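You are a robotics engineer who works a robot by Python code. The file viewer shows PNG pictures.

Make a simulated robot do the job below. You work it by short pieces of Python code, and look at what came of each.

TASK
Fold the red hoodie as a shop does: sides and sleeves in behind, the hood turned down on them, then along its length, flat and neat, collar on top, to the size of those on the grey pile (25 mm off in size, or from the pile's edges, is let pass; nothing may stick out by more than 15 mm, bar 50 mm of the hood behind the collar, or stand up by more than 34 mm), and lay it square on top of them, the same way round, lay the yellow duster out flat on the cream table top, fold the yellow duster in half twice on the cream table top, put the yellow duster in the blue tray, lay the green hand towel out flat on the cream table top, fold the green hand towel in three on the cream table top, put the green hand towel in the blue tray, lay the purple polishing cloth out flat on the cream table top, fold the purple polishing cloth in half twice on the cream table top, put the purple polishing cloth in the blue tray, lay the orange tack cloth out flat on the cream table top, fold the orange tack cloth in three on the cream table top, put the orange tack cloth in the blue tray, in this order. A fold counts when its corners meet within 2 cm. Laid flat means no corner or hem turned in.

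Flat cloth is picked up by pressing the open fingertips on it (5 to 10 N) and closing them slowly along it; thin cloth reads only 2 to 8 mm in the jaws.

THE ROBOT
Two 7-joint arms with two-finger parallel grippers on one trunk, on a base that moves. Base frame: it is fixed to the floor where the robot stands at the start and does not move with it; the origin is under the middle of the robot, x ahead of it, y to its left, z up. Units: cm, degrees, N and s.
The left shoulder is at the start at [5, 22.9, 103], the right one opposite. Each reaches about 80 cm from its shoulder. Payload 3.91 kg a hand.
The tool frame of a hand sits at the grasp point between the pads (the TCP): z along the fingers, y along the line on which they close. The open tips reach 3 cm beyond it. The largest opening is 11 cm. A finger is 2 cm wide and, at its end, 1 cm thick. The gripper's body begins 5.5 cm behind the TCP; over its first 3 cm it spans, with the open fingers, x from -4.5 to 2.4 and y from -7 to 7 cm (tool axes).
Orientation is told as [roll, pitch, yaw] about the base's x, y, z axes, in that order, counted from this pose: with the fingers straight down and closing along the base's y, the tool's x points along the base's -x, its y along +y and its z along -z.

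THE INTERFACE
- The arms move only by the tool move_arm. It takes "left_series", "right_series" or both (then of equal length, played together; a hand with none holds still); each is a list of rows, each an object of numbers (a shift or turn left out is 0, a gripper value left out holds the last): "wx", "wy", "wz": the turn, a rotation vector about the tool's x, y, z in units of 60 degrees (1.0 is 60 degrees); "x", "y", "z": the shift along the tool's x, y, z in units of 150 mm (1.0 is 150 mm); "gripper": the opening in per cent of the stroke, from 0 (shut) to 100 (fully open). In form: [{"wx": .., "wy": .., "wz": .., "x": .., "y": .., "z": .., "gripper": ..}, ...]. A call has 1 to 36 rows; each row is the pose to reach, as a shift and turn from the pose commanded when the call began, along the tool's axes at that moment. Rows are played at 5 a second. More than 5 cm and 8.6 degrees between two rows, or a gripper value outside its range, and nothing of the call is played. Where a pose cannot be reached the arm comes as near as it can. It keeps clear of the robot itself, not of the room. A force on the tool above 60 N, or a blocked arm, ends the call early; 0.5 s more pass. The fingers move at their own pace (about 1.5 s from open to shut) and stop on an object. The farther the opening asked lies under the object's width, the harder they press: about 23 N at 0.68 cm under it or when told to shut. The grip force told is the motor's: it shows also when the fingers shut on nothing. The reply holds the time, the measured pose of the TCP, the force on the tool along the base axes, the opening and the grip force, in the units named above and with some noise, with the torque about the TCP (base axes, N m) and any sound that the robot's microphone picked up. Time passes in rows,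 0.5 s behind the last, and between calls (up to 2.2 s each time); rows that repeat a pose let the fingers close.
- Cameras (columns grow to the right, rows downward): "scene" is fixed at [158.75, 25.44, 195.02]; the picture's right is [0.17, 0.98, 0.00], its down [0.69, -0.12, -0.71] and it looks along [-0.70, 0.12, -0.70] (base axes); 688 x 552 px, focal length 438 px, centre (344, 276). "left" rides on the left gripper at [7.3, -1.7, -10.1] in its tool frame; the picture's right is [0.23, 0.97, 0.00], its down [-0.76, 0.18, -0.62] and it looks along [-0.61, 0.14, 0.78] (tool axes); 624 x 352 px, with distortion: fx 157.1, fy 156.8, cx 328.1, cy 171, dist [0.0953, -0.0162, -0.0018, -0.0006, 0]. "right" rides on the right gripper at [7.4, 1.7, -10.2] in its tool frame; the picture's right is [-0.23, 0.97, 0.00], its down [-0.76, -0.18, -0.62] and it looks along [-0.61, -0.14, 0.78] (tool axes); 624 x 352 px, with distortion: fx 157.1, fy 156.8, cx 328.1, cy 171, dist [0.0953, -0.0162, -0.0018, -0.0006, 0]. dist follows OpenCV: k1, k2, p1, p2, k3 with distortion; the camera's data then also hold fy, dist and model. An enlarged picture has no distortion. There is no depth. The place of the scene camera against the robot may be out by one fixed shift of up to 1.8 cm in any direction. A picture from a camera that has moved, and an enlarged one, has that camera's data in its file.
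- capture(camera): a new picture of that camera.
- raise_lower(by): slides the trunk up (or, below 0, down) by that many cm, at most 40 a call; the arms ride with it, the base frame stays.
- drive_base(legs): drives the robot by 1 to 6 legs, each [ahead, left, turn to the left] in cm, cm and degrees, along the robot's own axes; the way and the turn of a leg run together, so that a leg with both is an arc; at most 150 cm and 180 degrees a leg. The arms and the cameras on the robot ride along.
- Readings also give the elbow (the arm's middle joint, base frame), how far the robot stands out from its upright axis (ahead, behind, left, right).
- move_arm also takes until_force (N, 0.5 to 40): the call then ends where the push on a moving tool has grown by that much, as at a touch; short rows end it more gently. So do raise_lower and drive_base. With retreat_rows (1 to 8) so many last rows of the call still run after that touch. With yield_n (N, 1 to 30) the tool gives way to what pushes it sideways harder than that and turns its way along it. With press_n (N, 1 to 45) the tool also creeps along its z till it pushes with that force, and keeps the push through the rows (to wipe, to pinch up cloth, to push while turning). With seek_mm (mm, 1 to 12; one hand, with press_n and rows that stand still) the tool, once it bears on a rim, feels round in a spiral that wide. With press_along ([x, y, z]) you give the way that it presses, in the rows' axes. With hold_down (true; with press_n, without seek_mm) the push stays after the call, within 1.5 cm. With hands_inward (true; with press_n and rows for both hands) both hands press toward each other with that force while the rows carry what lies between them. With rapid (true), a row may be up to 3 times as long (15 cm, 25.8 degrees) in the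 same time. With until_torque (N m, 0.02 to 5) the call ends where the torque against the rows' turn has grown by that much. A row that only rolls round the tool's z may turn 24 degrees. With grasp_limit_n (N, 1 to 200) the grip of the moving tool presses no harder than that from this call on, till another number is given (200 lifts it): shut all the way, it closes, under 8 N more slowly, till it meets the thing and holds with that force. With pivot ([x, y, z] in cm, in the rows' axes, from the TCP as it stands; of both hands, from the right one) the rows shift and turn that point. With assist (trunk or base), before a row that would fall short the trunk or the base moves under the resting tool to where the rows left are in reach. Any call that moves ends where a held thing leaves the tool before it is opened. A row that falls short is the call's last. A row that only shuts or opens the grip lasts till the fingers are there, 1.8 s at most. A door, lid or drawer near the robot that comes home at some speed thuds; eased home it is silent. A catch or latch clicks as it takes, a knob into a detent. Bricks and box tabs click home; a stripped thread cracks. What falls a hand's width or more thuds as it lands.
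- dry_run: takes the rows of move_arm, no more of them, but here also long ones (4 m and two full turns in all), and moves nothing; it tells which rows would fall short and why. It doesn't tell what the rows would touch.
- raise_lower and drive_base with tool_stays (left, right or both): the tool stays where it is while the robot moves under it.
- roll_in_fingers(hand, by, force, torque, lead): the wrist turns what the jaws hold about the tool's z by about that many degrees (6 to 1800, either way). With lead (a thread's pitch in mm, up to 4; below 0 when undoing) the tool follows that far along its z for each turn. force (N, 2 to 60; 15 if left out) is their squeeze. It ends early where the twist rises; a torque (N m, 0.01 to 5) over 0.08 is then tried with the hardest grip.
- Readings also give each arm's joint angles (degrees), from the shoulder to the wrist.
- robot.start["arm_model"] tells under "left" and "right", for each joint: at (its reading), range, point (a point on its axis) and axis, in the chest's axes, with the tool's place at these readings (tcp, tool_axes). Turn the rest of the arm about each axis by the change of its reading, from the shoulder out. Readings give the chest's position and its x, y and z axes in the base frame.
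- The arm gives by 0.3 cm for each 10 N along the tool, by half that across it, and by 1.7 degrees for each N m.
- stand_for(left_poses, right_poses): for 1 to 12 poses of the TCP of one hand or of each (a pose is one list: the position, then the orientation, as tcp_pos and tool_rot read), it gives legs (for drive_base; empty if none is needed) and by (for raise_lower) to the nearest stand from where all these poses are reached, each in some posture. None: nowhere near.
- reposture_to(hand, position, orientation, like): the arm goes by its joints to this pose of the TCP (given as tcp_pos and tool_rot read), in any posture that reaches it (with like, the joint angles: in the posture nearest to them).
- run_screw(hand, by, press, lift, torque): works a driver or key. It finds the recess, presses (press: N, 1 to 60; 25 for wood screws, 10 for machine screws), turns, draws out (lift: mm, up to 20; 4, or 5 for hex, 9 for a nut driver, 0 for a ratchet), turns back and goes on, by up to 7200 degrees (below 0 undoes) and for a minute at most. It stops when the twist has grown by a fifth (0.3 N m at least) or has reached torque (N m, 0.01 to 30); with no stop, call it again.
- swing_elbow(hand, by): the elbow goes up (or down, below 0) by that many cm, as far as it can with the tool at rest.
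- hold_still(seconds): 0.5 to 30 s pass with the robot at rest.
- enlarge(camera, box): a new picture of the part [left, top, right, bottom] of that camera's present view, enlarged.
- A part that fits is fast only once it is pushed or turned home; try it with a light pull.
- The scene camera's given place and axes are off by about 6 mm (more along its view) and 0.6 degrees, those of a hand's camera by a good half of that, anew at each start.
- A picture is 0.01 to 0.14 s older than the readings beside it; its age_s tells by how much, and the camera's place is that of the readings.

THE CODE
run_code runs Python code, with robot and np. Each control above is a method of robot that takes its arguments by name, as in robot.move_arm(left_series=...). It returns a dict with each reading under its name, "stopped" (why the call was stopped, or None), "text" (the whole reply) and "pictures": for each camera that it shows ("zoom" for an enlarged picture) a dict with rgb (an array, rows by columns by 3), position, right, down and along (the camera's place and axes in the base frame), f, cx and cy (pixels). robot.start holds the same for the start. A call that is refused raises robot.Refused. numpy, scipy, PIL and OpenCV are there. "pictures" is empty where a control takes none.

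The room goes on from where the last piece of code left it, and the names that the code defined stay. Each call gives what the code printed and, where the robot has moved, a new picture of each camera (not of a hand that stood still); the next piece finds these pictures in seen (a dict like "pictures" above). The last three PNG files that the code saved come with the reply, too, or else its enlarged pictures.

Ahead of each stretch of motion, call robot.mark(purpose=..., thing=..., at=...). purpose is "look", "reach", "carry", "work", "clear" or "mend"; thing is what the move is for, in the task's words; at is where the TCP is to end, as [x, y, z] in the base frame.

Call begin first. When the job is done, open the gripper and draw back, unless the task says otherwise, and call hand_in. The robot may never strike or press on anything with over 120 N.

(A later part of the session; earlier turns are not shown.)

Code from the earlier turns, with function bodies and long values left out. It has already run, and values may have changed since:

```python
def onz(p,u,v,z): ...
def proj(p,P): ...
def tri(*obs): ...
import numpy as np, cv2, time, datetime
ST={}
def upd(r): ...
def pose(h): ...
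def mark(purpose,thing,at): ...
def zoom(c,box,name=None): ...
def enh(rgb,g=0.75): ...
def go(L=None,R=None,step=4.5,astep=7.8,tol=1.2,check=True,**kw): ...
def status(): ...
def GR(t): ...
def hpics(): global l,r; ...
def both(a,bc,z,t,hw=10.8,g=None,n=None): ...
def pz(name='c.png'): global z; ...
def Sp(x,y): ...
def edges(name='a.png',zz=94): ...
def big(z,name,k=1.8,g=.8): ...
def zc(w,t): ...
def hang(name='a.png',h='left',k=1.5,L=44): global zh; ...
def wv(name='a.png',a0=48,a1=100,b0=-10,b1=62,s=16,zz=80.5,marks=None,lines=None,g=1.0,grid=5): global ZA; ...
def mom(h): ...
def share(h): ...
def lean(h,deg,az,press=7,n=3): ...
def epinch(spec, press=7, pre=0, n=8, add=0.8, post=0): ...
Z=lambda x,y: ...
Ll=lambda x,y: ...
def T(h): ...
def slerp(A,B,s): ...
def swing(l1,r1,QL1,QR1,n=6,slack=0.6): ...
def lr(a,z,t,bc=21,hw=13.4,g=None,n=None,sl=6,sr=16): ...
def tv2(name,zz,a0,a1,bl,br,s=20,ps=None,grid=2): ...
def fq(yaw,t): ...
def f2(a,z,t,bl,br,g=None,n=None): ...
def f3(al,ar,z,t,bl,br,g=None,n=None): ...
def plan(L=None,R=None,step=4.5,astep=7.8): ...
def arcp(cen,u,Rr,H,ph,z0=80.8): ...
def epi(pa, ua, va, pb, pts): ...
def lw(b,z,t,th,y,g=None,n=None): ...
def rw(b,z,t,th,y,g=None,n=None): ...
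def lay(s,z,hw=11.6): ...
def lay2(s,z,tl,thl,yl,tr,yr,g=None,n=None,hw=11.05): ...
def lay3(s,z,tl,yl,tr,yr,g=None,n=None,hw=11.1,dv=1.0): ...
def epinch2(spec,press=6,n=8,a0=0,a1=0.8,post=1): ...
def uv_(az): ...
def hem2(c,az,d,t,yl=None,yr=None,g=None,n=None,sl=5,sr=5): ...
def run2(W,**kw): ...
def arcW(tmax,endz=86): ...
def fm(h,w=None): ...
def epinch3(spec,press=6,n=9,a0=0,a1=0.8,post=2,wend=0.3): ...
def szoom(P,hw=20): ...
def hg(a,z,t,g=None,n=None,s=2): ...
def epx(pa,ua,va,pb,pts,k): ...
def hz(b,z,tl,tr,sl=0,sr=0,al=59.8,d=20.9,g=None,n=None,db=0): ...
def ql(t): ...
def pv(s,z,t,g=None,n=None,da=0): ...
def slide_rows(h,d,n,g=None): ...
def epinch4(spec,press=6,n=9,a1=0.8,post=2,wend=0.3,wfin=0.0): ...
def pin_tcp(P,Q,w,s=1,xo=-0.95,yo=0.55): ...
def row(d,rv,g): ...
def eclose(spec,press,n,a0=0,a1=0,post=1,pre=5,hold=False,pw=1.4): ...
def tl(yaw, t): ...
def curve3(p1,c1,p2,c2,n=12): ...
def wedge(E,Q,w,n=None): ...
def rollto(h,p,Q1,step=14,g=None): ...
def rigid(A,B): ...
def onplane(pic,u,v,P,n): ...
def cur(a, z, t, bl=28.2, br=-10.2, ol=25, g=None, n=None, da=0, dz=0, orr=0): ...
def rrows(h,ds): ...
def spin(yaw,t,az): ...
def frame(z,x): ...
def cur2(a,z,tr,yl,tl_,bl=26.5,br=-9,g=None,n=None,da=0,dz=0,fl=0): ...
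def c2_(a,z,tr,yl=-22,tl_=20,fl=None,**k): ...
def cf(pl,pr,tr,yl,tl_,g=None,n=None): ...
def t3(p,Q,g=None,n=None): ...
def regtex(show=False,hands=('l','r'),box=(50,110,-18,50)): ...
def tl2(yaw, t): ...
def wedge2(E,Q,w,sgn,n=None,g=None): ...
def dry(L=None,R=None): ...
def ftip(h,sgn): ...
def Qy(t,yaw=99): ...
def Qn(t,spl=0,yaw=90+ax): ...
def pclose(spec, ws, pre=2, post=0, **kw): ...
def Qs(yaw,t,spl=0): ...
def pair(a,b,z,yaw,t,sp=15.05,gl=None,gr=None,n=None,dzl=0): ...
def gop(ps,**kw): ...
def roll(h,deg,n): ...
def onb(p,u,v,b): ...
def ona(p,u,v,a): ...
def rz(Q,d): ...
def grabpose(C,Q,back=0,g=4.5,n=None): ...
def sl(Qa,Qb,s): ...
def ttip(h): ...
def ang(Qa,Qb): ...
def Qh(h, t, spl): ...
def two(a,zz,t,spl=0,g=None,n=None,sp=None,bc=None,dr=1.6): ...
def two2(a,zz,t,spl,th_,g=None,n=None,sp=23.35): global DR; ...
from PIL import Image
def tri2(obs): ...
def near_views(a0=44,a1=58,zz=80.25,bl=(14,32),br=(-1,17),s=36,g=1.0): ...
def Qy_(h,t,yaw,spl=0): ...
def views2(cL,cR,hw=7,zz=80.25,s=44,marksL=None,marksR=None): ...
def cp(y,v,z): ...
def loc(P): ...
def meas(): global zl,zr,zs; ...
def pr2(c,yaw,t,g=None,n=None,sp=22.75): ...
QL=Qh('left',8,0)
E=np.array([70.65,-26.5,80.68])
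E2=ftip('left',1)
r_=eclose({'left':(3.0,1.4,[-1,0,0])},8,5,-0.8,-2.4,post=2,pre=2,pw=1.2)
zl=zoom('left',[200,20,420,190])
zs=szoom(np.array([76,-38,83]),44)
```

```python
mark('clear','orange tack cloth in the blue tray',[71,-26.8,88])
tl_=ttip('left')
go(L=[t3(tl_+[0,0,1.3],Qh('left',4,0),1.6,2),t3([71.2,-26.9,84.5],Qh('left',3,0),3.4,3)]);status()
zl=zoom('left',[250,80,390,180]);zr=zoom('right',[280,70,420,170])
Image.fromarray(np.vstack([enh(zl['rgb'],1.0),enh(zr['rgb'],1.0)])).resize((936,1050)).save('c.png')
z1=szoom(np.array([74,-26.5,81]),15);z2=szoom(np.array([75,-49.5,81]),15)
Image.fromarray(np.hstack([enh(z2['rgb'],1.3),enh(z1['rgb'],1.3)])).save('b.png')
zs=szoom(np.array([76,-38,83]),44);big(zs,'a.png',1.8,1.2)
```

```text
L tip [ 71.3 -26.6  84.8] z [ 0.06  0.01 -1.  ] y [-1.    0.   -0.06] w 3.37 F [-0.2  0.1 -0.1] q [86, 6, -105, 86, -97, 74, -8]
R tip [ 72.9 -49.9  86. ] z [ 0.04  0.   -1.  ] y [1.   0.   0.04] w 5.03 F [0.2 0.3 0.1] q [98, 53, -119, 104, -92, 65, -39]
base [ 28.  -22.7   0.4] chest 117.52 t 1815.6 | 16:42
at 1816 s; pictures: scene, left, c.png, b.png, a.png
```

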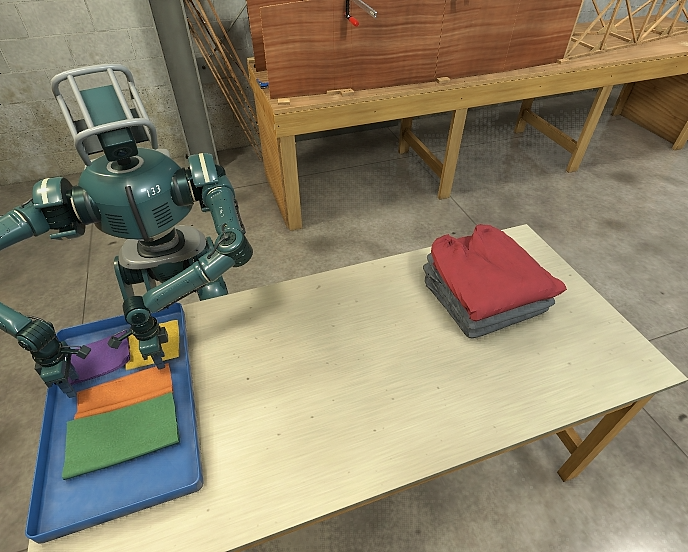

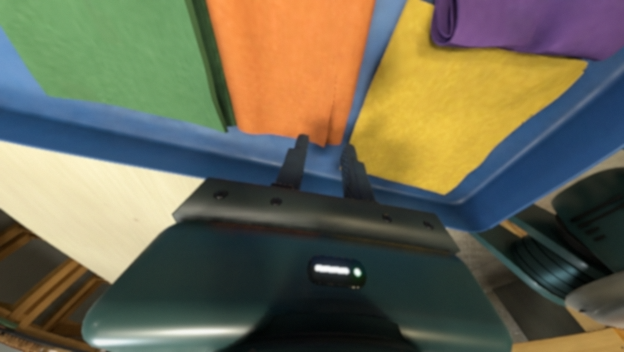

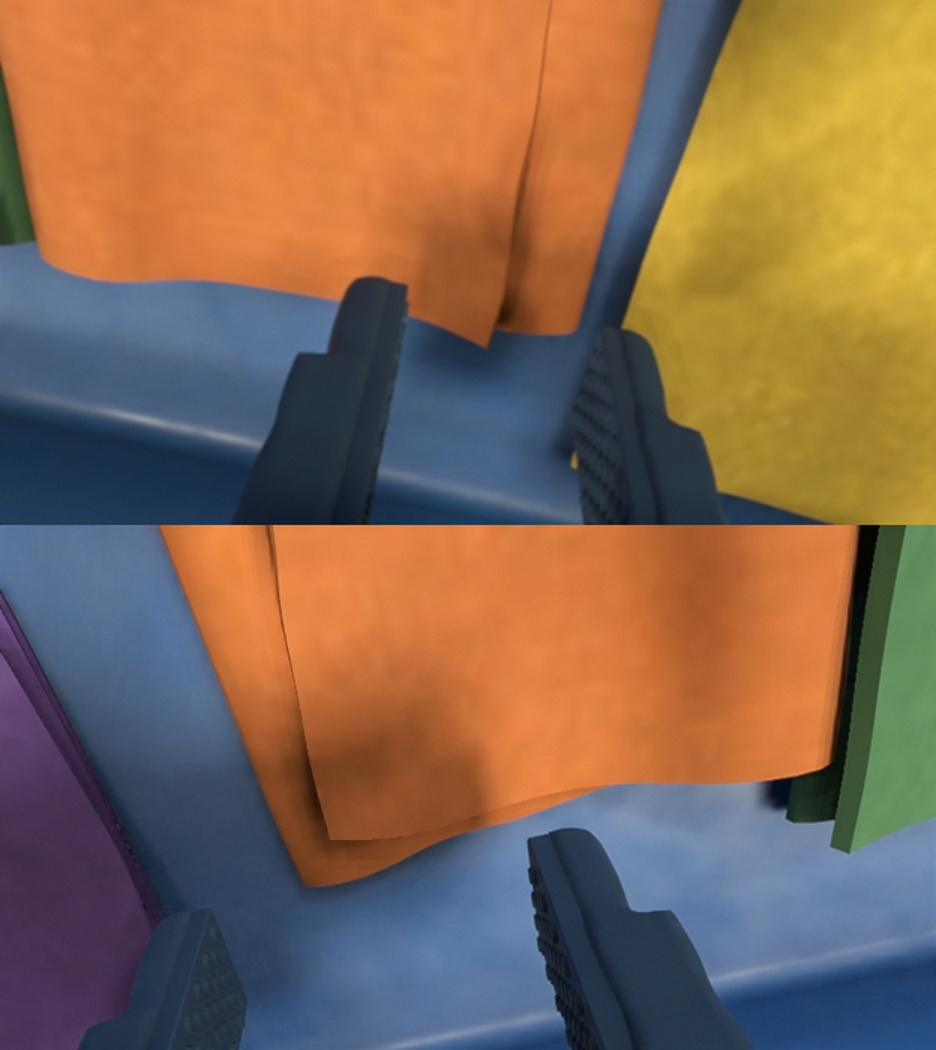

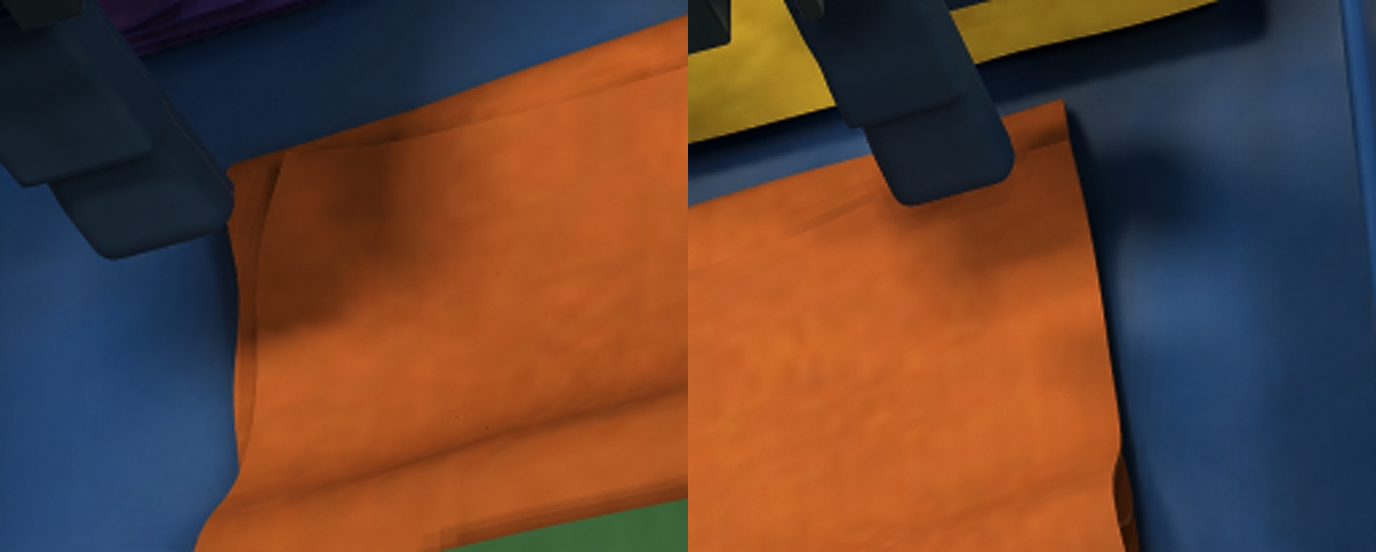

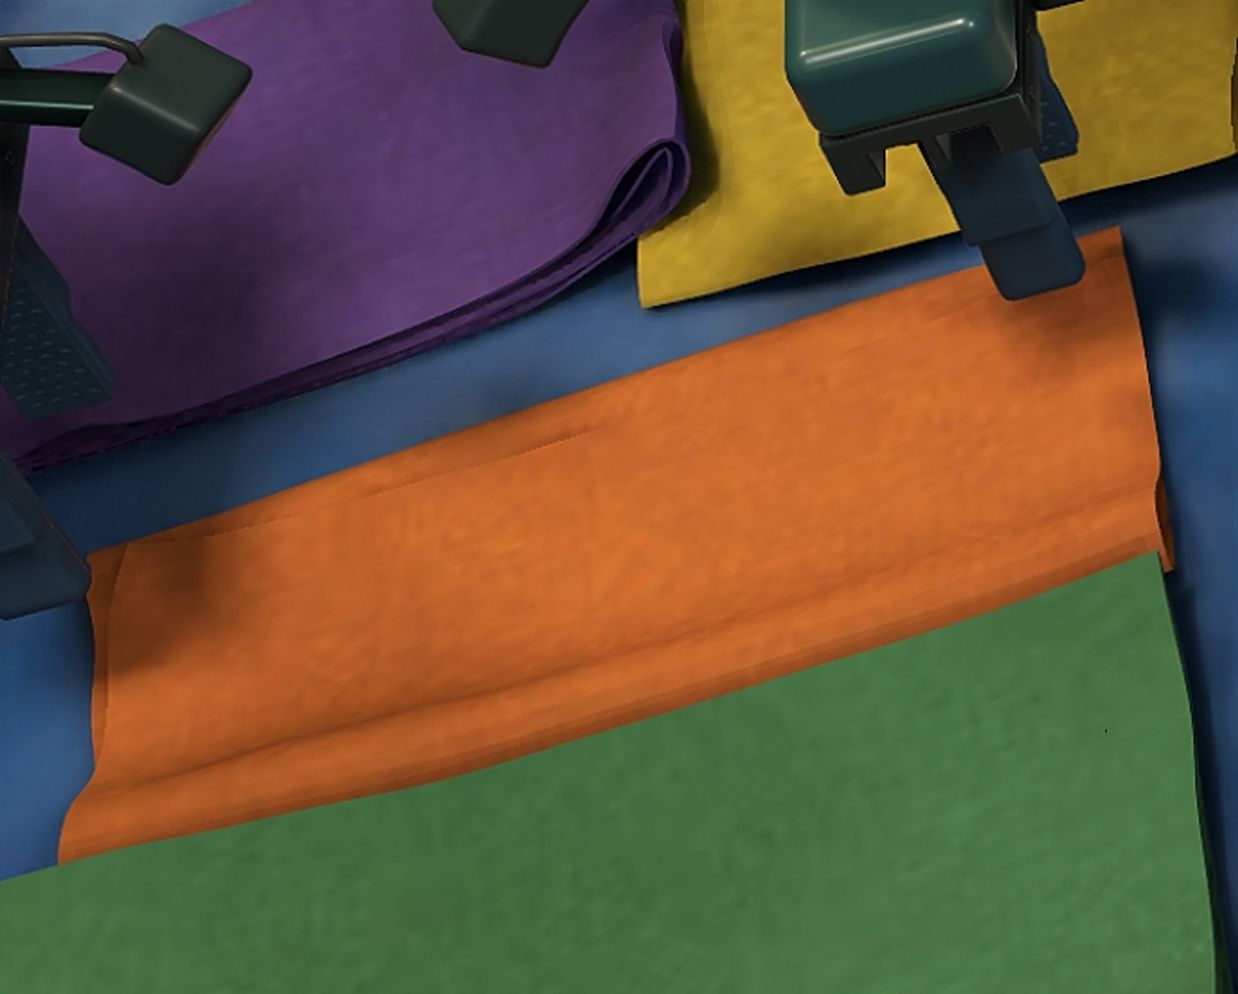

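```python
H,e1=tri((zl,487/1.5,349/1.5),(z1,1069-688,139));F,e2=tri((zl,578/1.5,331/1.5),(z1,1063-688,99));print('L',H.round(2),F.round(2),(H-F).round(2),np.linalg.norm(H-F).round(2),e1,e2)
H,e1=tri((zr,330/1.5,(839-525)/1.5),(z2,286,153));F,e2=tri((zr,305/1.5,(886-525)/1.5),(z2,229,167));print('R',H.round(2),F.round(2),(H-F).round(2),np.linalg.norm(H-F).round(2),e1,e2)
z3=szoom(np.array([80,-25.5,81.3]),7);big(z3,'a.png',1.4,1.5)
```

```text
L [ 71.65 -25.5   82.13] [ 69.8  -25.81  81.04] [1.85 0.31 1.09] 2.17 [0.09, 0.09] [0.09, 0.09]
R [ 72.4  -50.14  81.78] [ 71.41 -51.68  80.51] [0.99 1.54 1.27] 2.23 [0.27, 0.27] [0.27, 0.27]
at 1816 s; pictures: a.png
```

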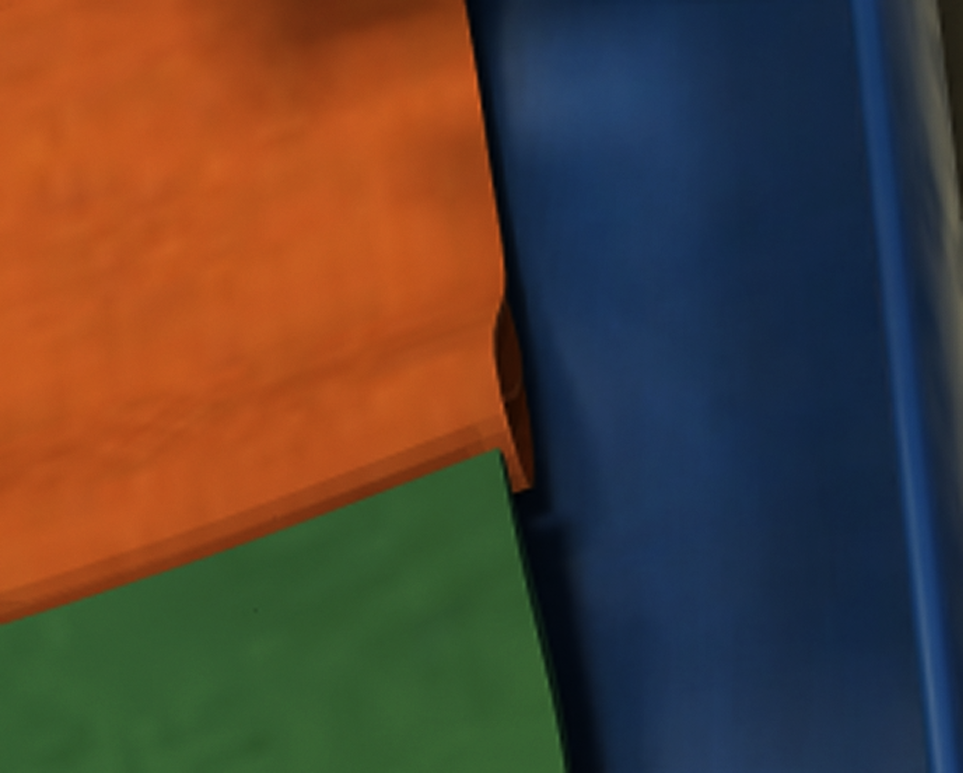

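```python
def camoff(h,c_,pts):
    p,Q=pose(h);w=ST[h+'_width'];o=[]
    for sg,(u,v) in pts.items():
        X=p+3*Q[:,2]+sg*Q[:,1]*w/2+1.0*Q[:,0];Y=onz(c_,u,v,X[2]);o.append(X-Y);print(h,sg,(proj(c_,X)*1.5).round(),(X-Y).round(2))
    return np.mean(o,0)
oL=camoff('left',zl,{-1:(407/1.5,286/1.5),1:(597/1.5,328/1.5)})
oR=camoff('right',zr,{1:(528/1.5,(838-525)/1.5),-1:(208/1.5,(909-525)/1.5)})
FL=onz(zl,578/1.5,331/1.5,80.6)+oL;HL=onz(zl,487/1.5,349/1.5,81.6)+oL
FR=onz(zr,305/1.5,(886-525)/1.5,80.6)+oR;HR=onz(zr,330/1.5,(839-525)/1.5,81.7)+oR
print(FL.round(2),HL.round(2),FR.round(2),HR.round(2))
print('yellow edge',(onz(zl,630/1.5,300/1.5,81.5)+oL).round(2),(onz(zl,615/1.5,315/1.5,80.6)+oL).round(2))
```

```text
left -1 [423. 284.] [-0.26 -0.11  0.  ]
left 1 [616. 325.] [-0.29 -0.14  0.  ]
right 1 [497. 314.] [-0.51  0.1   0.  ]
right -1 [208. 376.] [0.04 0.14 0.  ]
[ 69.38 -25.64  80.6 ] [ 71.29 -25.25  81.6 ] [ 71.21 -51.21  80.6 ] [ 72.16 -49.75  81.7 ]
yellow edge [ 68.7  -27.06  81.5 ] [ 68.71 -26.22  80.6 ]
at 1816 s; pictures: none, as the robot has not moved
```

```python
mark('mend','orange tack cloth: true both top corners',[71.5,-38,83.7])
uL=np.array([np.cos(np.radians(18)),np.sin(np.radians(18)),0]);uR=np.array([np.cos(np.radians(55)),np.sin(np.radians(55)),0])
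QL=Qy_('left',2.5,18);QR=Qy_('right',2.7,55)
EL=np.array([69.85,-26.75,80.8]);ER=np.array([71.62,-50.75,80.8])
L_=[wedge2(EL+[0,0,2.5],QL,2.6,-1,8),wedge2(EL,QL,2.6,-1,4)];R_=[wedge2(ER+[0,0,2.5],QR,2.3,1,8),wedge2(ER,QR,2.3,1,4)]
print(dry(L_,R_));go(L=L_,R=R_)
rows=[dict(z=0.0)]*4
r_=upd(robot.move_arm(left_series=rows,right_series=rows,press_n=7));status()
def share(h,u):
    F=np.array(ST[h+'_force']) if h+'_force' in ST else None
    M=np.array(ST[h+'_moment']);v=np.array([-u[1],u[0],0]);return ((-0.03*(F@u)-M@v)/F[2]*100).round(2)
print(ftip('left',1),ftip('left',-1),ftip('right',-1),ftip('right',1))
try: print(share('left',uL),share('right',uR))
except Exception as e: print(e,[k for k in ST if 'left' in k])
zl=zoom('left',[260,100,390,190]);zr=zoom('right',[265,100,395,190])
Image.fromarray(np.vstack([enh(zl['rgb'],1.1),enh(zr['rgb'],1.1)])).resize((936,1050)).save('c.png')
```

```text
every row is in reach
L tip [ 71.  -26.5  81.2] z [ 0.04  0.01 -1.  ] y [-0.95 -0.31 -0.04] w 2.58 F [-0.3  1.6  6.8] q [81, 5, -107, 82, -99, 72, 8]
R tip [ 72.4 -49.9  81.2] z [ 0.03  0.04 -1.  ] y [0.57 0.82 0.05] w 2.33 F [-1.3 -1.2  6.3] q [91, 52, -120, 100, -95, 58, -96]
base [ 28.  -22.7   0.4] chest 117.74 t 1819.3 | 16:44
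[ 69.75873632 -26.91919981  80.68276524] [ 72.21169074 -26.12572261  80.78180337] [ 71.78743717 -50.8632922   80.67667626] [ 73.12510851 -48.95893393  80.79049605]
matmul: Input operand 0 does not have enough dimensions (has 0, gufunc core with signature (n?,k),(k,m?)->(n?,m?) requires 1) ['left_tcp_pos', 'left_tool_rot', 'left_ft_force', 'left_moment', 'left_width', 'left_finger_force', 'left_joint angles', 'left_elbow', 'trunk travel left (down, up)', 'left_mean force', "left joints allow a turn about the tool's z of", 'left hand out of reach, approached as far as the arm can', 'stopped in row 4 (left hand)', 'stopped in row 3 (left hand)', 'stopped in row 9 (left hand)', 'stopped in row 5 (left hand)']
at 1819 s; pictures: scene, right, left, c.png
```

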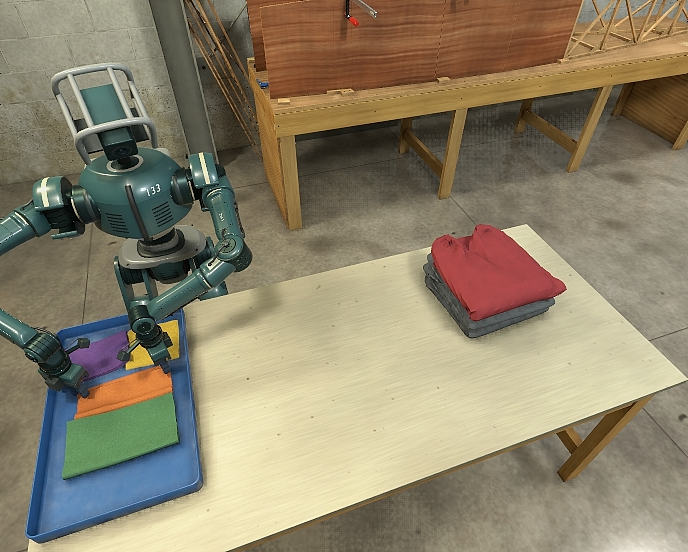

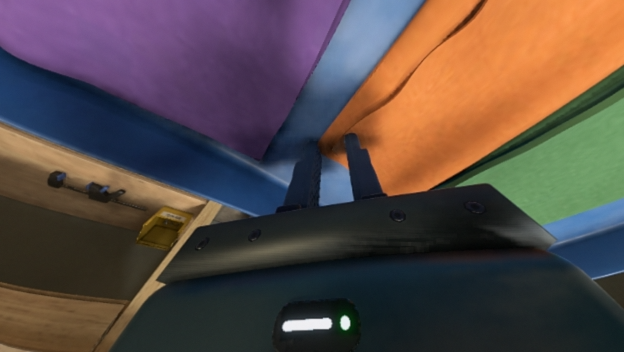

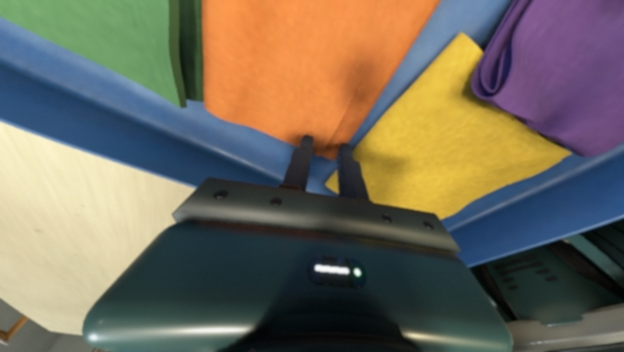

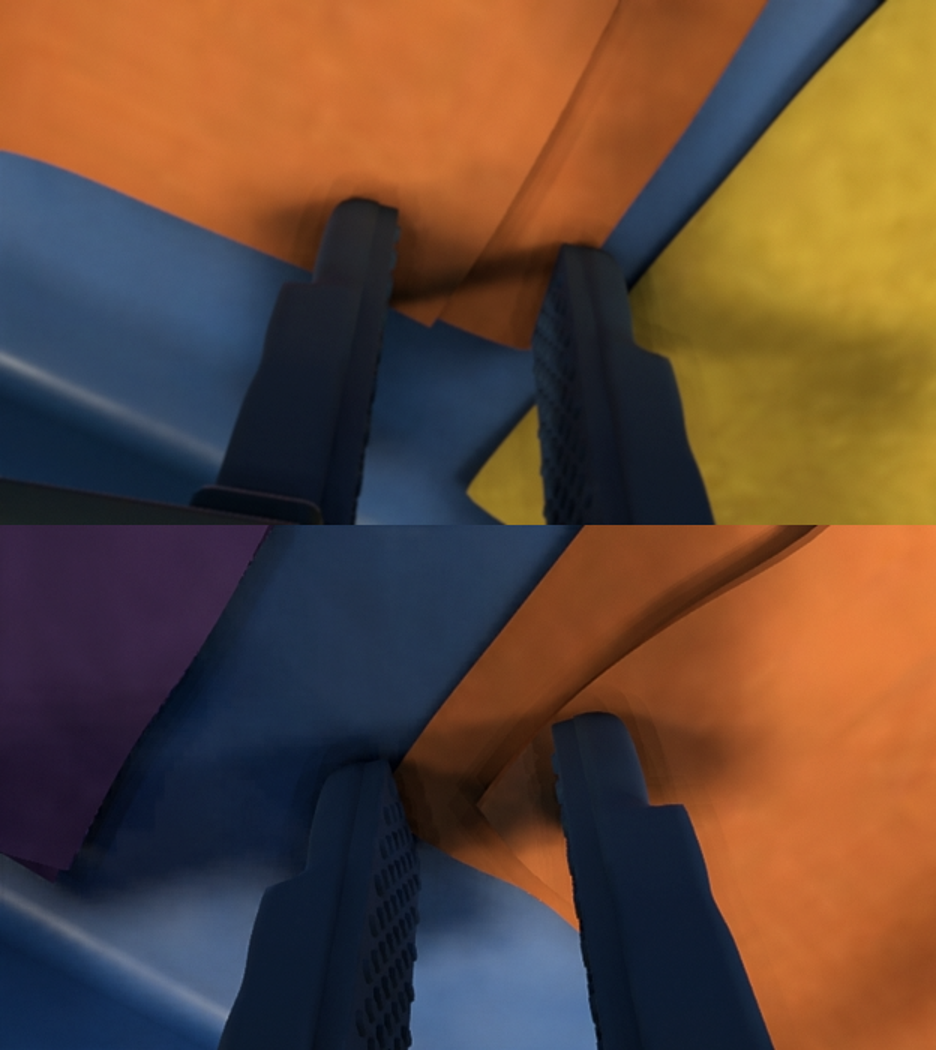

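```python
status()
print(uL,uR)
print(ftip('left',1),ftip('left',-1),ftip('right',-1),ftip('right',1))
hpics()
```

```text
L tip [ 71.  -26.5  81.2] z [ 0.04  0.01 -1.  ] y [-0.95 -0.31 -0.04] w 2.58 F [-0.3  1.6  6.8] q [81, 5, -107, 82, -99, 72, 8]
R tip [ 72.4 -49.9  81.2] z [ 0.03  0.04 -1.  ] y [0.57 0.82 0.05] w 2.33 F [-1.3 -1.2  6.3] q [91, 52, -120, 100, -95, 58, -96]
base [ 28.  -22.7   0.4] chest 117.74 t 1819.3 | 16:45
[0.95105652 0.30901699 0.        ] [0.57357644 0.81915204 0.        ]
[ 69.75873632 -26.91919981  80.68276524] [ 72.21169074 -26.12572261  80.78180337] [ 71.78743717 -50.8632922   80.67667626] [ 73.12510851 -48.95893393  80.79049605]
at 1819 s; pictures: none, as the robot has not moved
```

```python
mark('mend','orange tack cloth',ttip('left'))
eclose({'left':(2.6,1.15,-uL),'right':(2.3,1.2,-uR)},7.5,4,a0=-0.3,a1=-1.8,post=2,pre=1,pw=1.2)
status()
print(ftip('left',1),ftip('left',-1),ftip('right',-1),ftip('right',1))
```

```text
L tip [ 70.5 -26.7  81.2] z [ 0.07  0.02 -1.  ] y [-0.95 -0.31 -0.07] w 1.18 F [0.6 0.1 2.4] q [82, 5, -107, 85, -102, 72, 12]
R tip [ 72.2 -50.2  81.2] z [ 0.05  0.07 -1.  ] y [0.57 0.82 0.08] w 1.17 F [-0.5  0.7  2.9] q [91, 54, -120, 102, -95, 57, -97]
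base [ 28.  -22.7   0.4] chest 117.59 t 1821.2 | 16:45
[ 69.97905197 -26.84665116  80.65556811] [ 71.09818165 -26.48219084  80.73993304] [ 71.92677359 -50.66486657  80.63161153] [ 72.59158028 -49.70708407  80.72951327]
at 1821 s; pictures: scene, right, left
```

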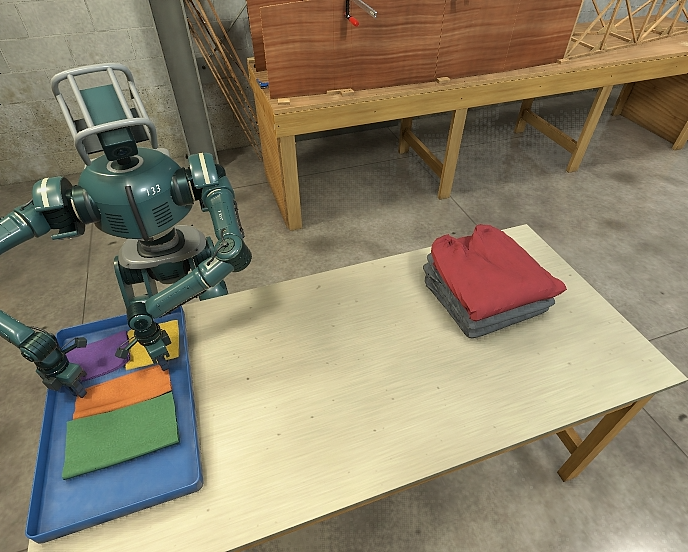

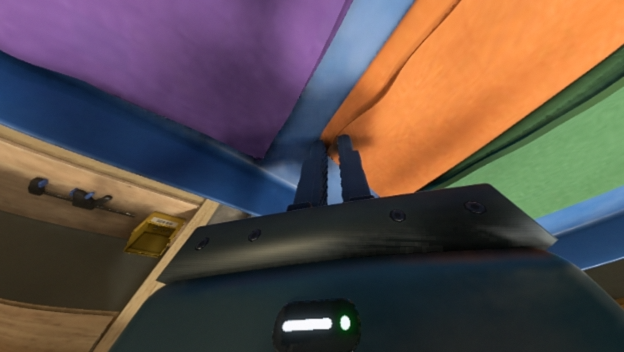

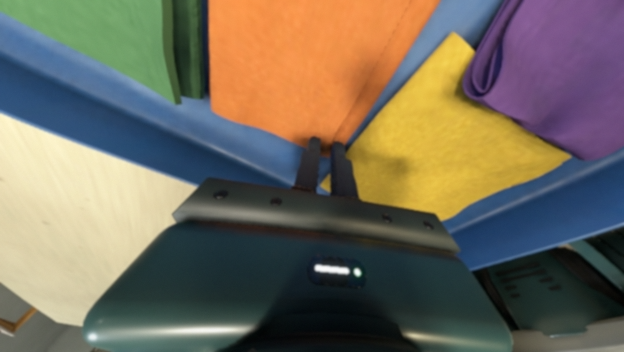

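```python
zl=zoom('left',[280,100,390,180]);big(zl,'zl.png',1,1)
zr=zoom('right',[290,90,400,170]);big(zr,'zr.png',1,1)
```

```text
at 1821 s; pictures: zl.png, zr.png
```

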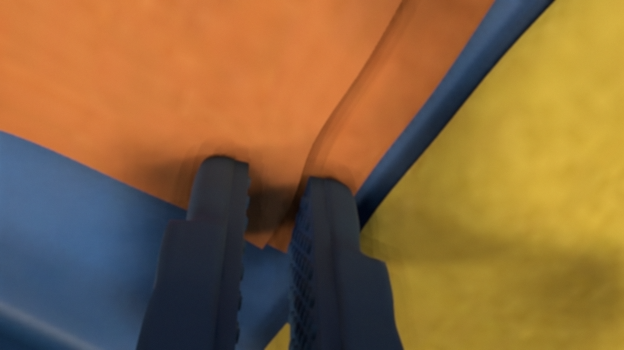

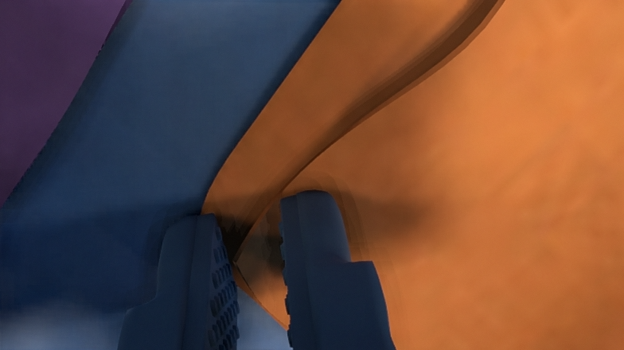

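```python
pl,Ql=ttip('left'),pose('left')[1];prr,Qr=ttip('right'),pose('right')[1]
mark('clear','orange tack cloth',pl+[0,0,4])
go(L=[t3(pl+[0,0,0.5],Ql,None,1),t3(pl+[0,0,1.5],Ql,None,1),t3(pl+[0,0,4],Ql,None,1)],R=[t3(prr+[0,0,0.5],Qr,None,1),t3(prr+[0,0,1.5],Qr,None,1),t3(prr+[0,0,4],Qr,None,1)])
status()
zl=zoom('left',[270,110,400,200]);big(zl,'zl.png',1,1)
zr=zoom('right',[270,100,400,190]);big(zr,'zr.png',1,1)
```

```text
L tip [ 70.5 -26.6  85. ] z [ 0.07  0.02 -1.  ] y [-0.95 -0.31 -0.07] w 1.18 F [-0.1  0.2 -0.2] q [85, 6, -105, 88, -99, 75, 12]
R tip [ 72.3 -50.2  85. ] z [ 0.05  0.07 -1.  ] y [0.57 0.82 0.08] w 1.1 F [ 0.9  0.1 -0.1] q [95, 57, -118, 105, -93, 62, -97]
base [ 28.  -22.7   0.4] chest 117.72 t 1822.6 | 16:45
at 1823 s; pictures: scene, right, left, zl.png, zr.png
```

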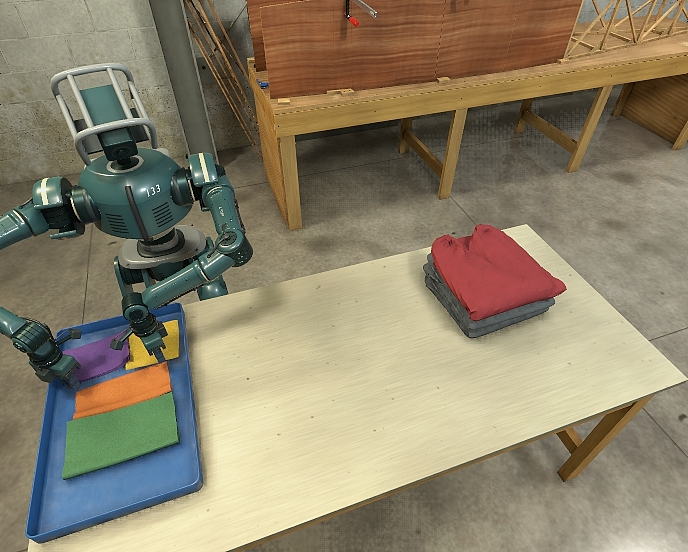

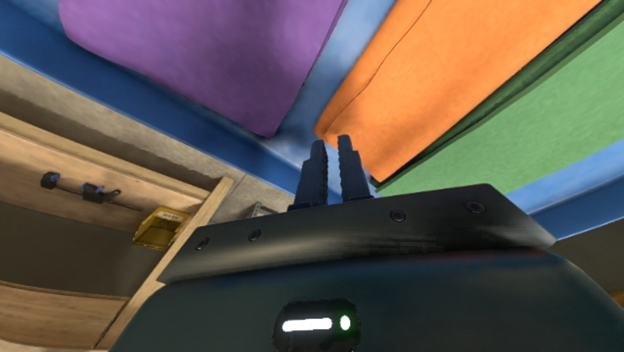

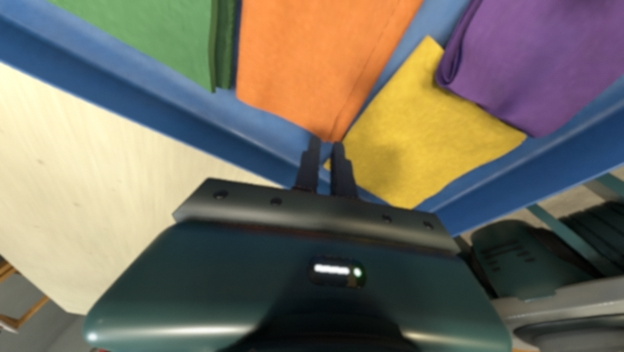

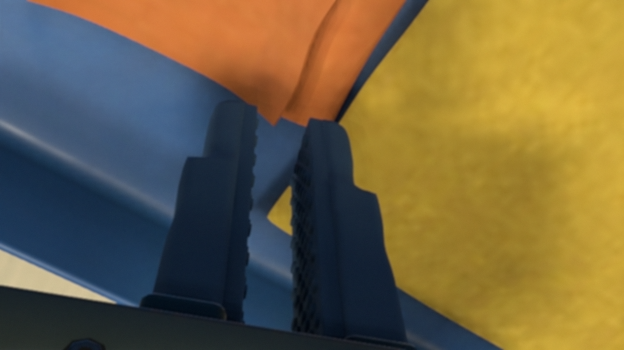

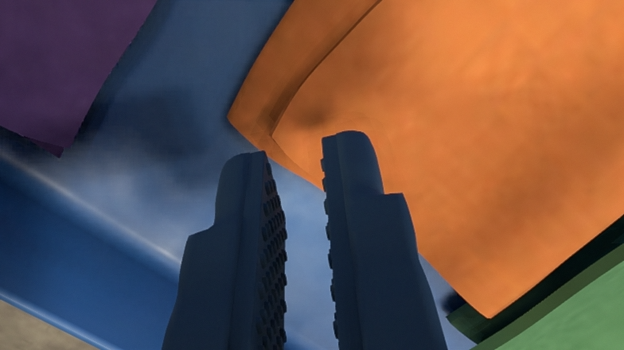

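```python
zl=zoom('left',[305,115,365,155]);big(zl,'zl.png',1.3,.8)
zr=zoom('right',[295,108,355,148]);big(zr,'zr.png',1.3,.8)
sl=szoom([70,-26,81],14);sr=szoom([72,-50.5,81],14)
Image.fromarray(np.hstack([enh(sl['rgb'],.8),enh(sr['rgb'],.8)])).save('c.png')
print(zl['rgb'].shape,sl['rgb'].shape)
```

```text
(350, 624, 3) (552, 688, 3)
at 1823 s; pictures: zl.png, zr.png, c.png
```

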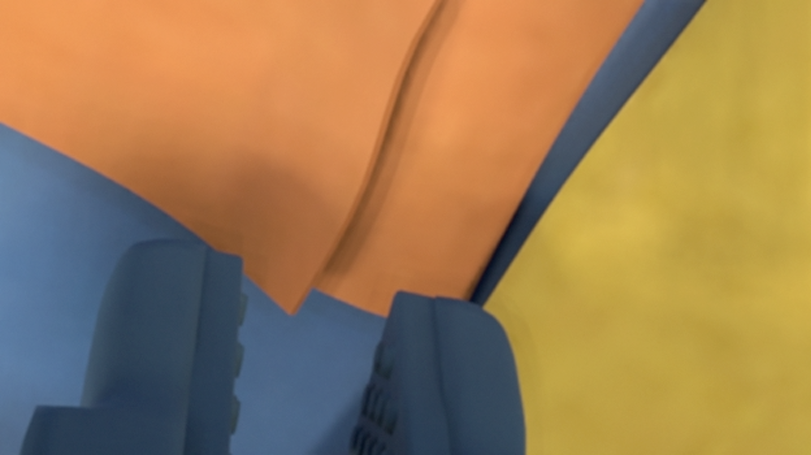

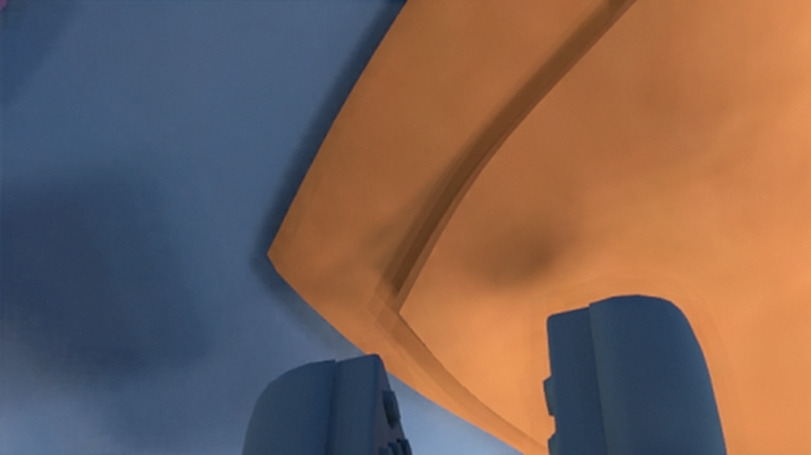

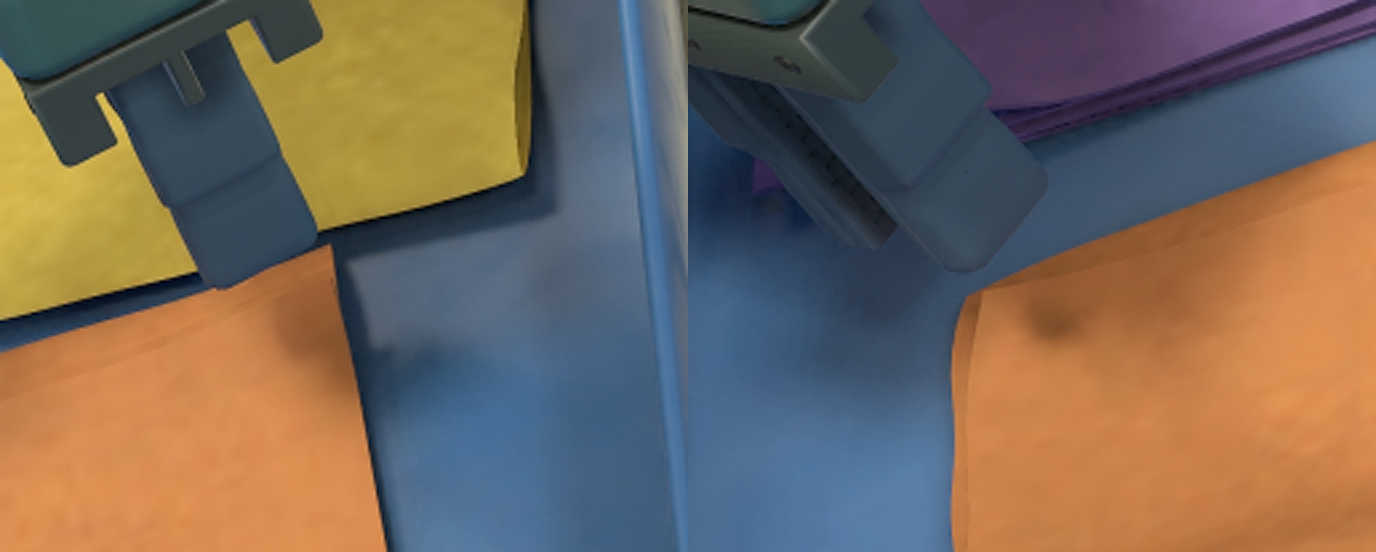

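```python
k=1.3
TL,e1=tri((zl,293/k,315/k),(sl,331,246));FL=onz(zl,450/k,340/k,80.65)
TR,e2=tri((zr,400/k,312/k),(sr,983-688,291));FR,e3=tri((zr,268/k,256/k),(sr,968-688,296))
print('L',TL,e1,FL,onz(sl,331,246,80.65),np.linalg.norm(TL-FL))
print('R',TR,e2,FR,e3,np.linalg.norm(TR-FR))
for dz in (0.3,0.6,0.9,1.2):
    print(dz,(onz(zl,293/k,315/k,80.65+dz)-FL).round(2),np.linalg.norm(onz(zl,293/k,315/k,80.65+dz)-FL).round(2),(onz(zr,400/k,312/k,80.65+dz)-onz(zr,268/k,256/k,80.65)).round(2),np.linalg.norm(onz(zr,400/k,312/k,80.65+dz)-onz(zr,268/k,256/k,80.65)).round(2))
```

```text
L [ 70.46550258 -26.02141681  82.65840394] [0.13, 0.13] [ 68.64674231 -25.80761381  80.65      ] [ 68.71539199 -26.42473769  80.65      ] 2.717956411070783
R [ 72.21306913 -50.79851707  81.63047328] [0.45, 0.45] [ 71.238923   -51.6142288   80.34276512] [0.47, 0.47] 1.8090159233983116
0.3 [1.59 0.51 0.3 ] 1.7 [1.29 0.48 0.3 ] 1.41
0.6 [1.65 0.37 0.6 ] 1.79 [1.18 0.57 0.6 ] 1.45
0.9 [1.71 0.22 0.9 ] 1.94 [1.08 0.67 0.9 ] 1.55
1.2 [1.76 0.08 1.2 ] 2.14 [0.97 0.76 1.2 ] 1.72
at 1823 s; pictures: none, as the robot has not moved
```

```python
sl=szoom([70,-26,81],7)
im=sl['rgb'].astype(float)
g=cv2.GaussianBlur(im,(0,0),12)
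Image.fromarray(np.clip(im+(im-g)*3,0,255).astype(np.uint8)).save('c.png')
Image.fromarray(sl['rgb']).save('d.png')
zl=zoom('left',[310,70,410,150]);big(zl,'zl.png',1.3,.8)
```

```text
at 1823 s; pictures: c.png, d.png, zl.png
```

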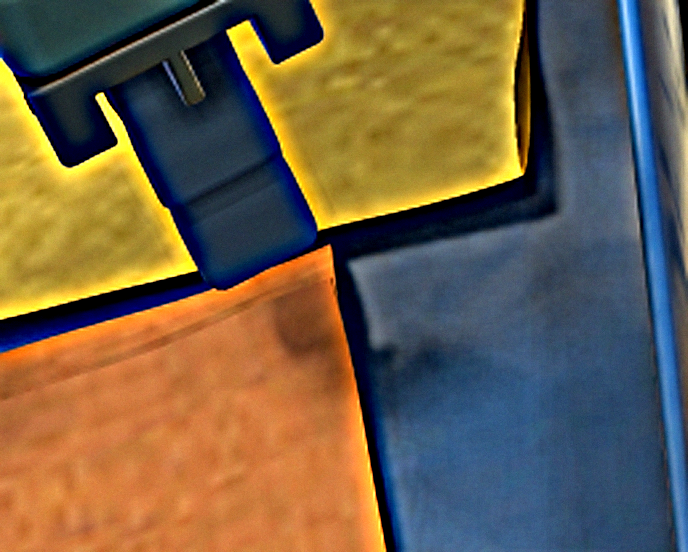

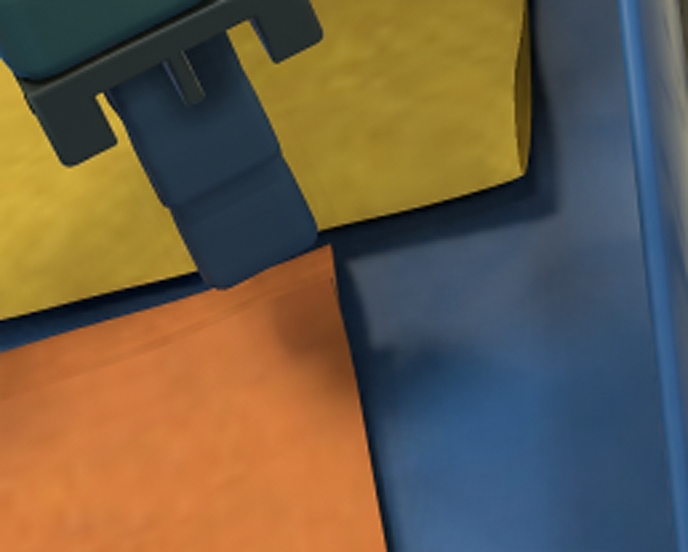

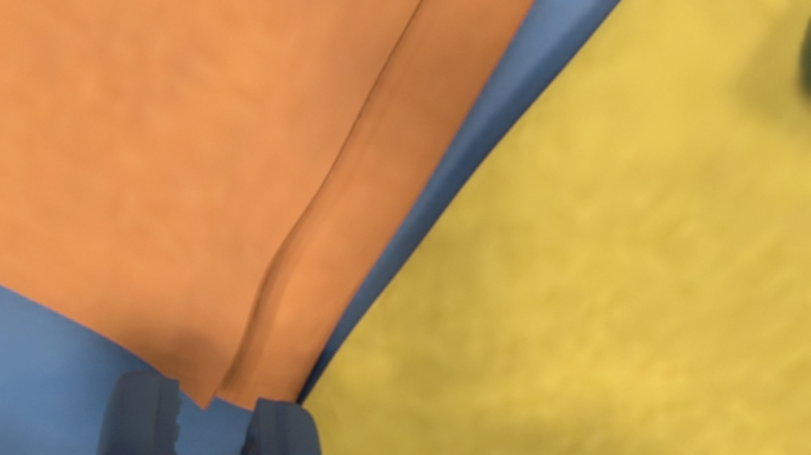

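```python
zl=zoom('left',[305,115,365,155])
for v in (268,272,278,283):
    TL,e1=tri((zl,293/k,315/k),(sl,332,v));FL,e2=tri((zl,450/k,340/k),(sl,331,246))
    print(v,TL.round(2),e1,FL.round(2),e2,(TL-FL).round(2),np.linalg.norm(TL-FL).round(2))
for zz in (80.5,80.8,81.1):
    print(onz(zl,450/k,340/k,zz).round(2),onz(zl,315/k,290/k,zz).round(2),onz(zl,388/k,317/k,zz).round(2),onz(zl,470/k,298/k,zz).round(2),onz(zl,530/k,185/k,zz).round(2),onz(zl,640/k,0,zz).round(2))
print(ftip('left',1),ftip('left',-1), zl['position'])
```

```text
268 [ 70.55 -26.01  82.34] [0.05, 0.05] [ 68.97 -26.21  81.22] [0.19, 0.19] [1.58 0.19 1.12] 1.95
272 [ 70.56 -26.01  82.29] [0.09, 0.09] [ 68.97 -26.21  81.22] [0.19, 0.19] [1.6  0.19 1.07] 1.93
278 [ 70.59 -26.01  82.21] [0.14, 0.14] [ 68.97 -26.21  81.22] [0.19, 0.19] [1.62 0.19 0.99] 1.91
283 [ 70.61 -26.02  82.14] [0.18, 0.18] [ 68.97 -26.21  81.22] [0.19, 0.19] [1.64 0.19 0.92] 1.89
[ 68.6  -25.74  80.5 ] [ 70.11 -25.45  80.5 ] [ 69.3  -25.61  80.5 ] [ 68.7  -26.26  80.5 ] [ 68.9  -27.62  80.5 ] [ 69.09 -29.67  80.5 ]
[ 68.69 -25.87  80.8 ] [ 70.17 -25.59  80.8 ] [ 69.37 -25.74  80.8 ] [ 68.78 -26.39  80.8 ] [ 68.98 -27.72  80.8 ] [ 69.17 -29.74  80.8 ]
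[ 68.77 -26.01  81.1 ] [ 70.22 -25.73  81.1 ] [ 69.44 -25.88  81.1 ] [ 68.87 -26.51  81.1 ] [ 69.05 -27.82  81.1 ] [ 69.24 -29.8   81.1 ]
[ 69.92995835 -26.754328    84.49553576] [ 71.04849599 -26.38805494  84.57990158] [ 73.46245099 -33.49076183  97.8       ]
at 1823 s; pictures: 3296_zoom.png
```

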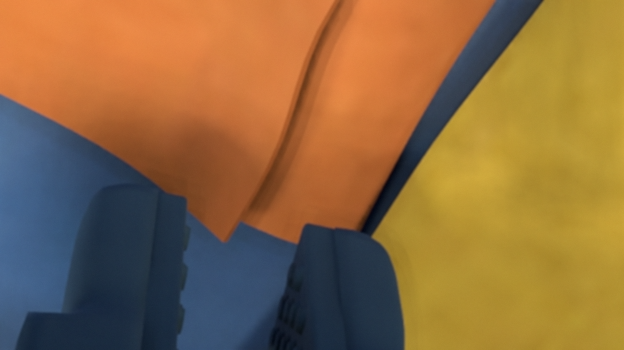

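```python
print(onz(zl,398/k,291/k,84.5).round(2),(ftip('left',1)+pose('left')[1][:,0]).round(2))
print(onz(zl,243/k,258/k,84.58).round(2),(ftip('left',-1)+pose('left')[1][:,0]).round(2))
near_views(64,86,81.2,(-42,-22),(-54,-34),36)
wv('a.png',62,88,-56,-20,s=26,zz=81.2,grid=2)
```

```text
[ 70.32 -27.67  84.5 ] [ 70.24 -27.7   84.5 ]
[ 71.52 -27.27  84.58] [ 71.36 -27.34  84.59]
at 1823 s; pictures: c.png, a.png
```

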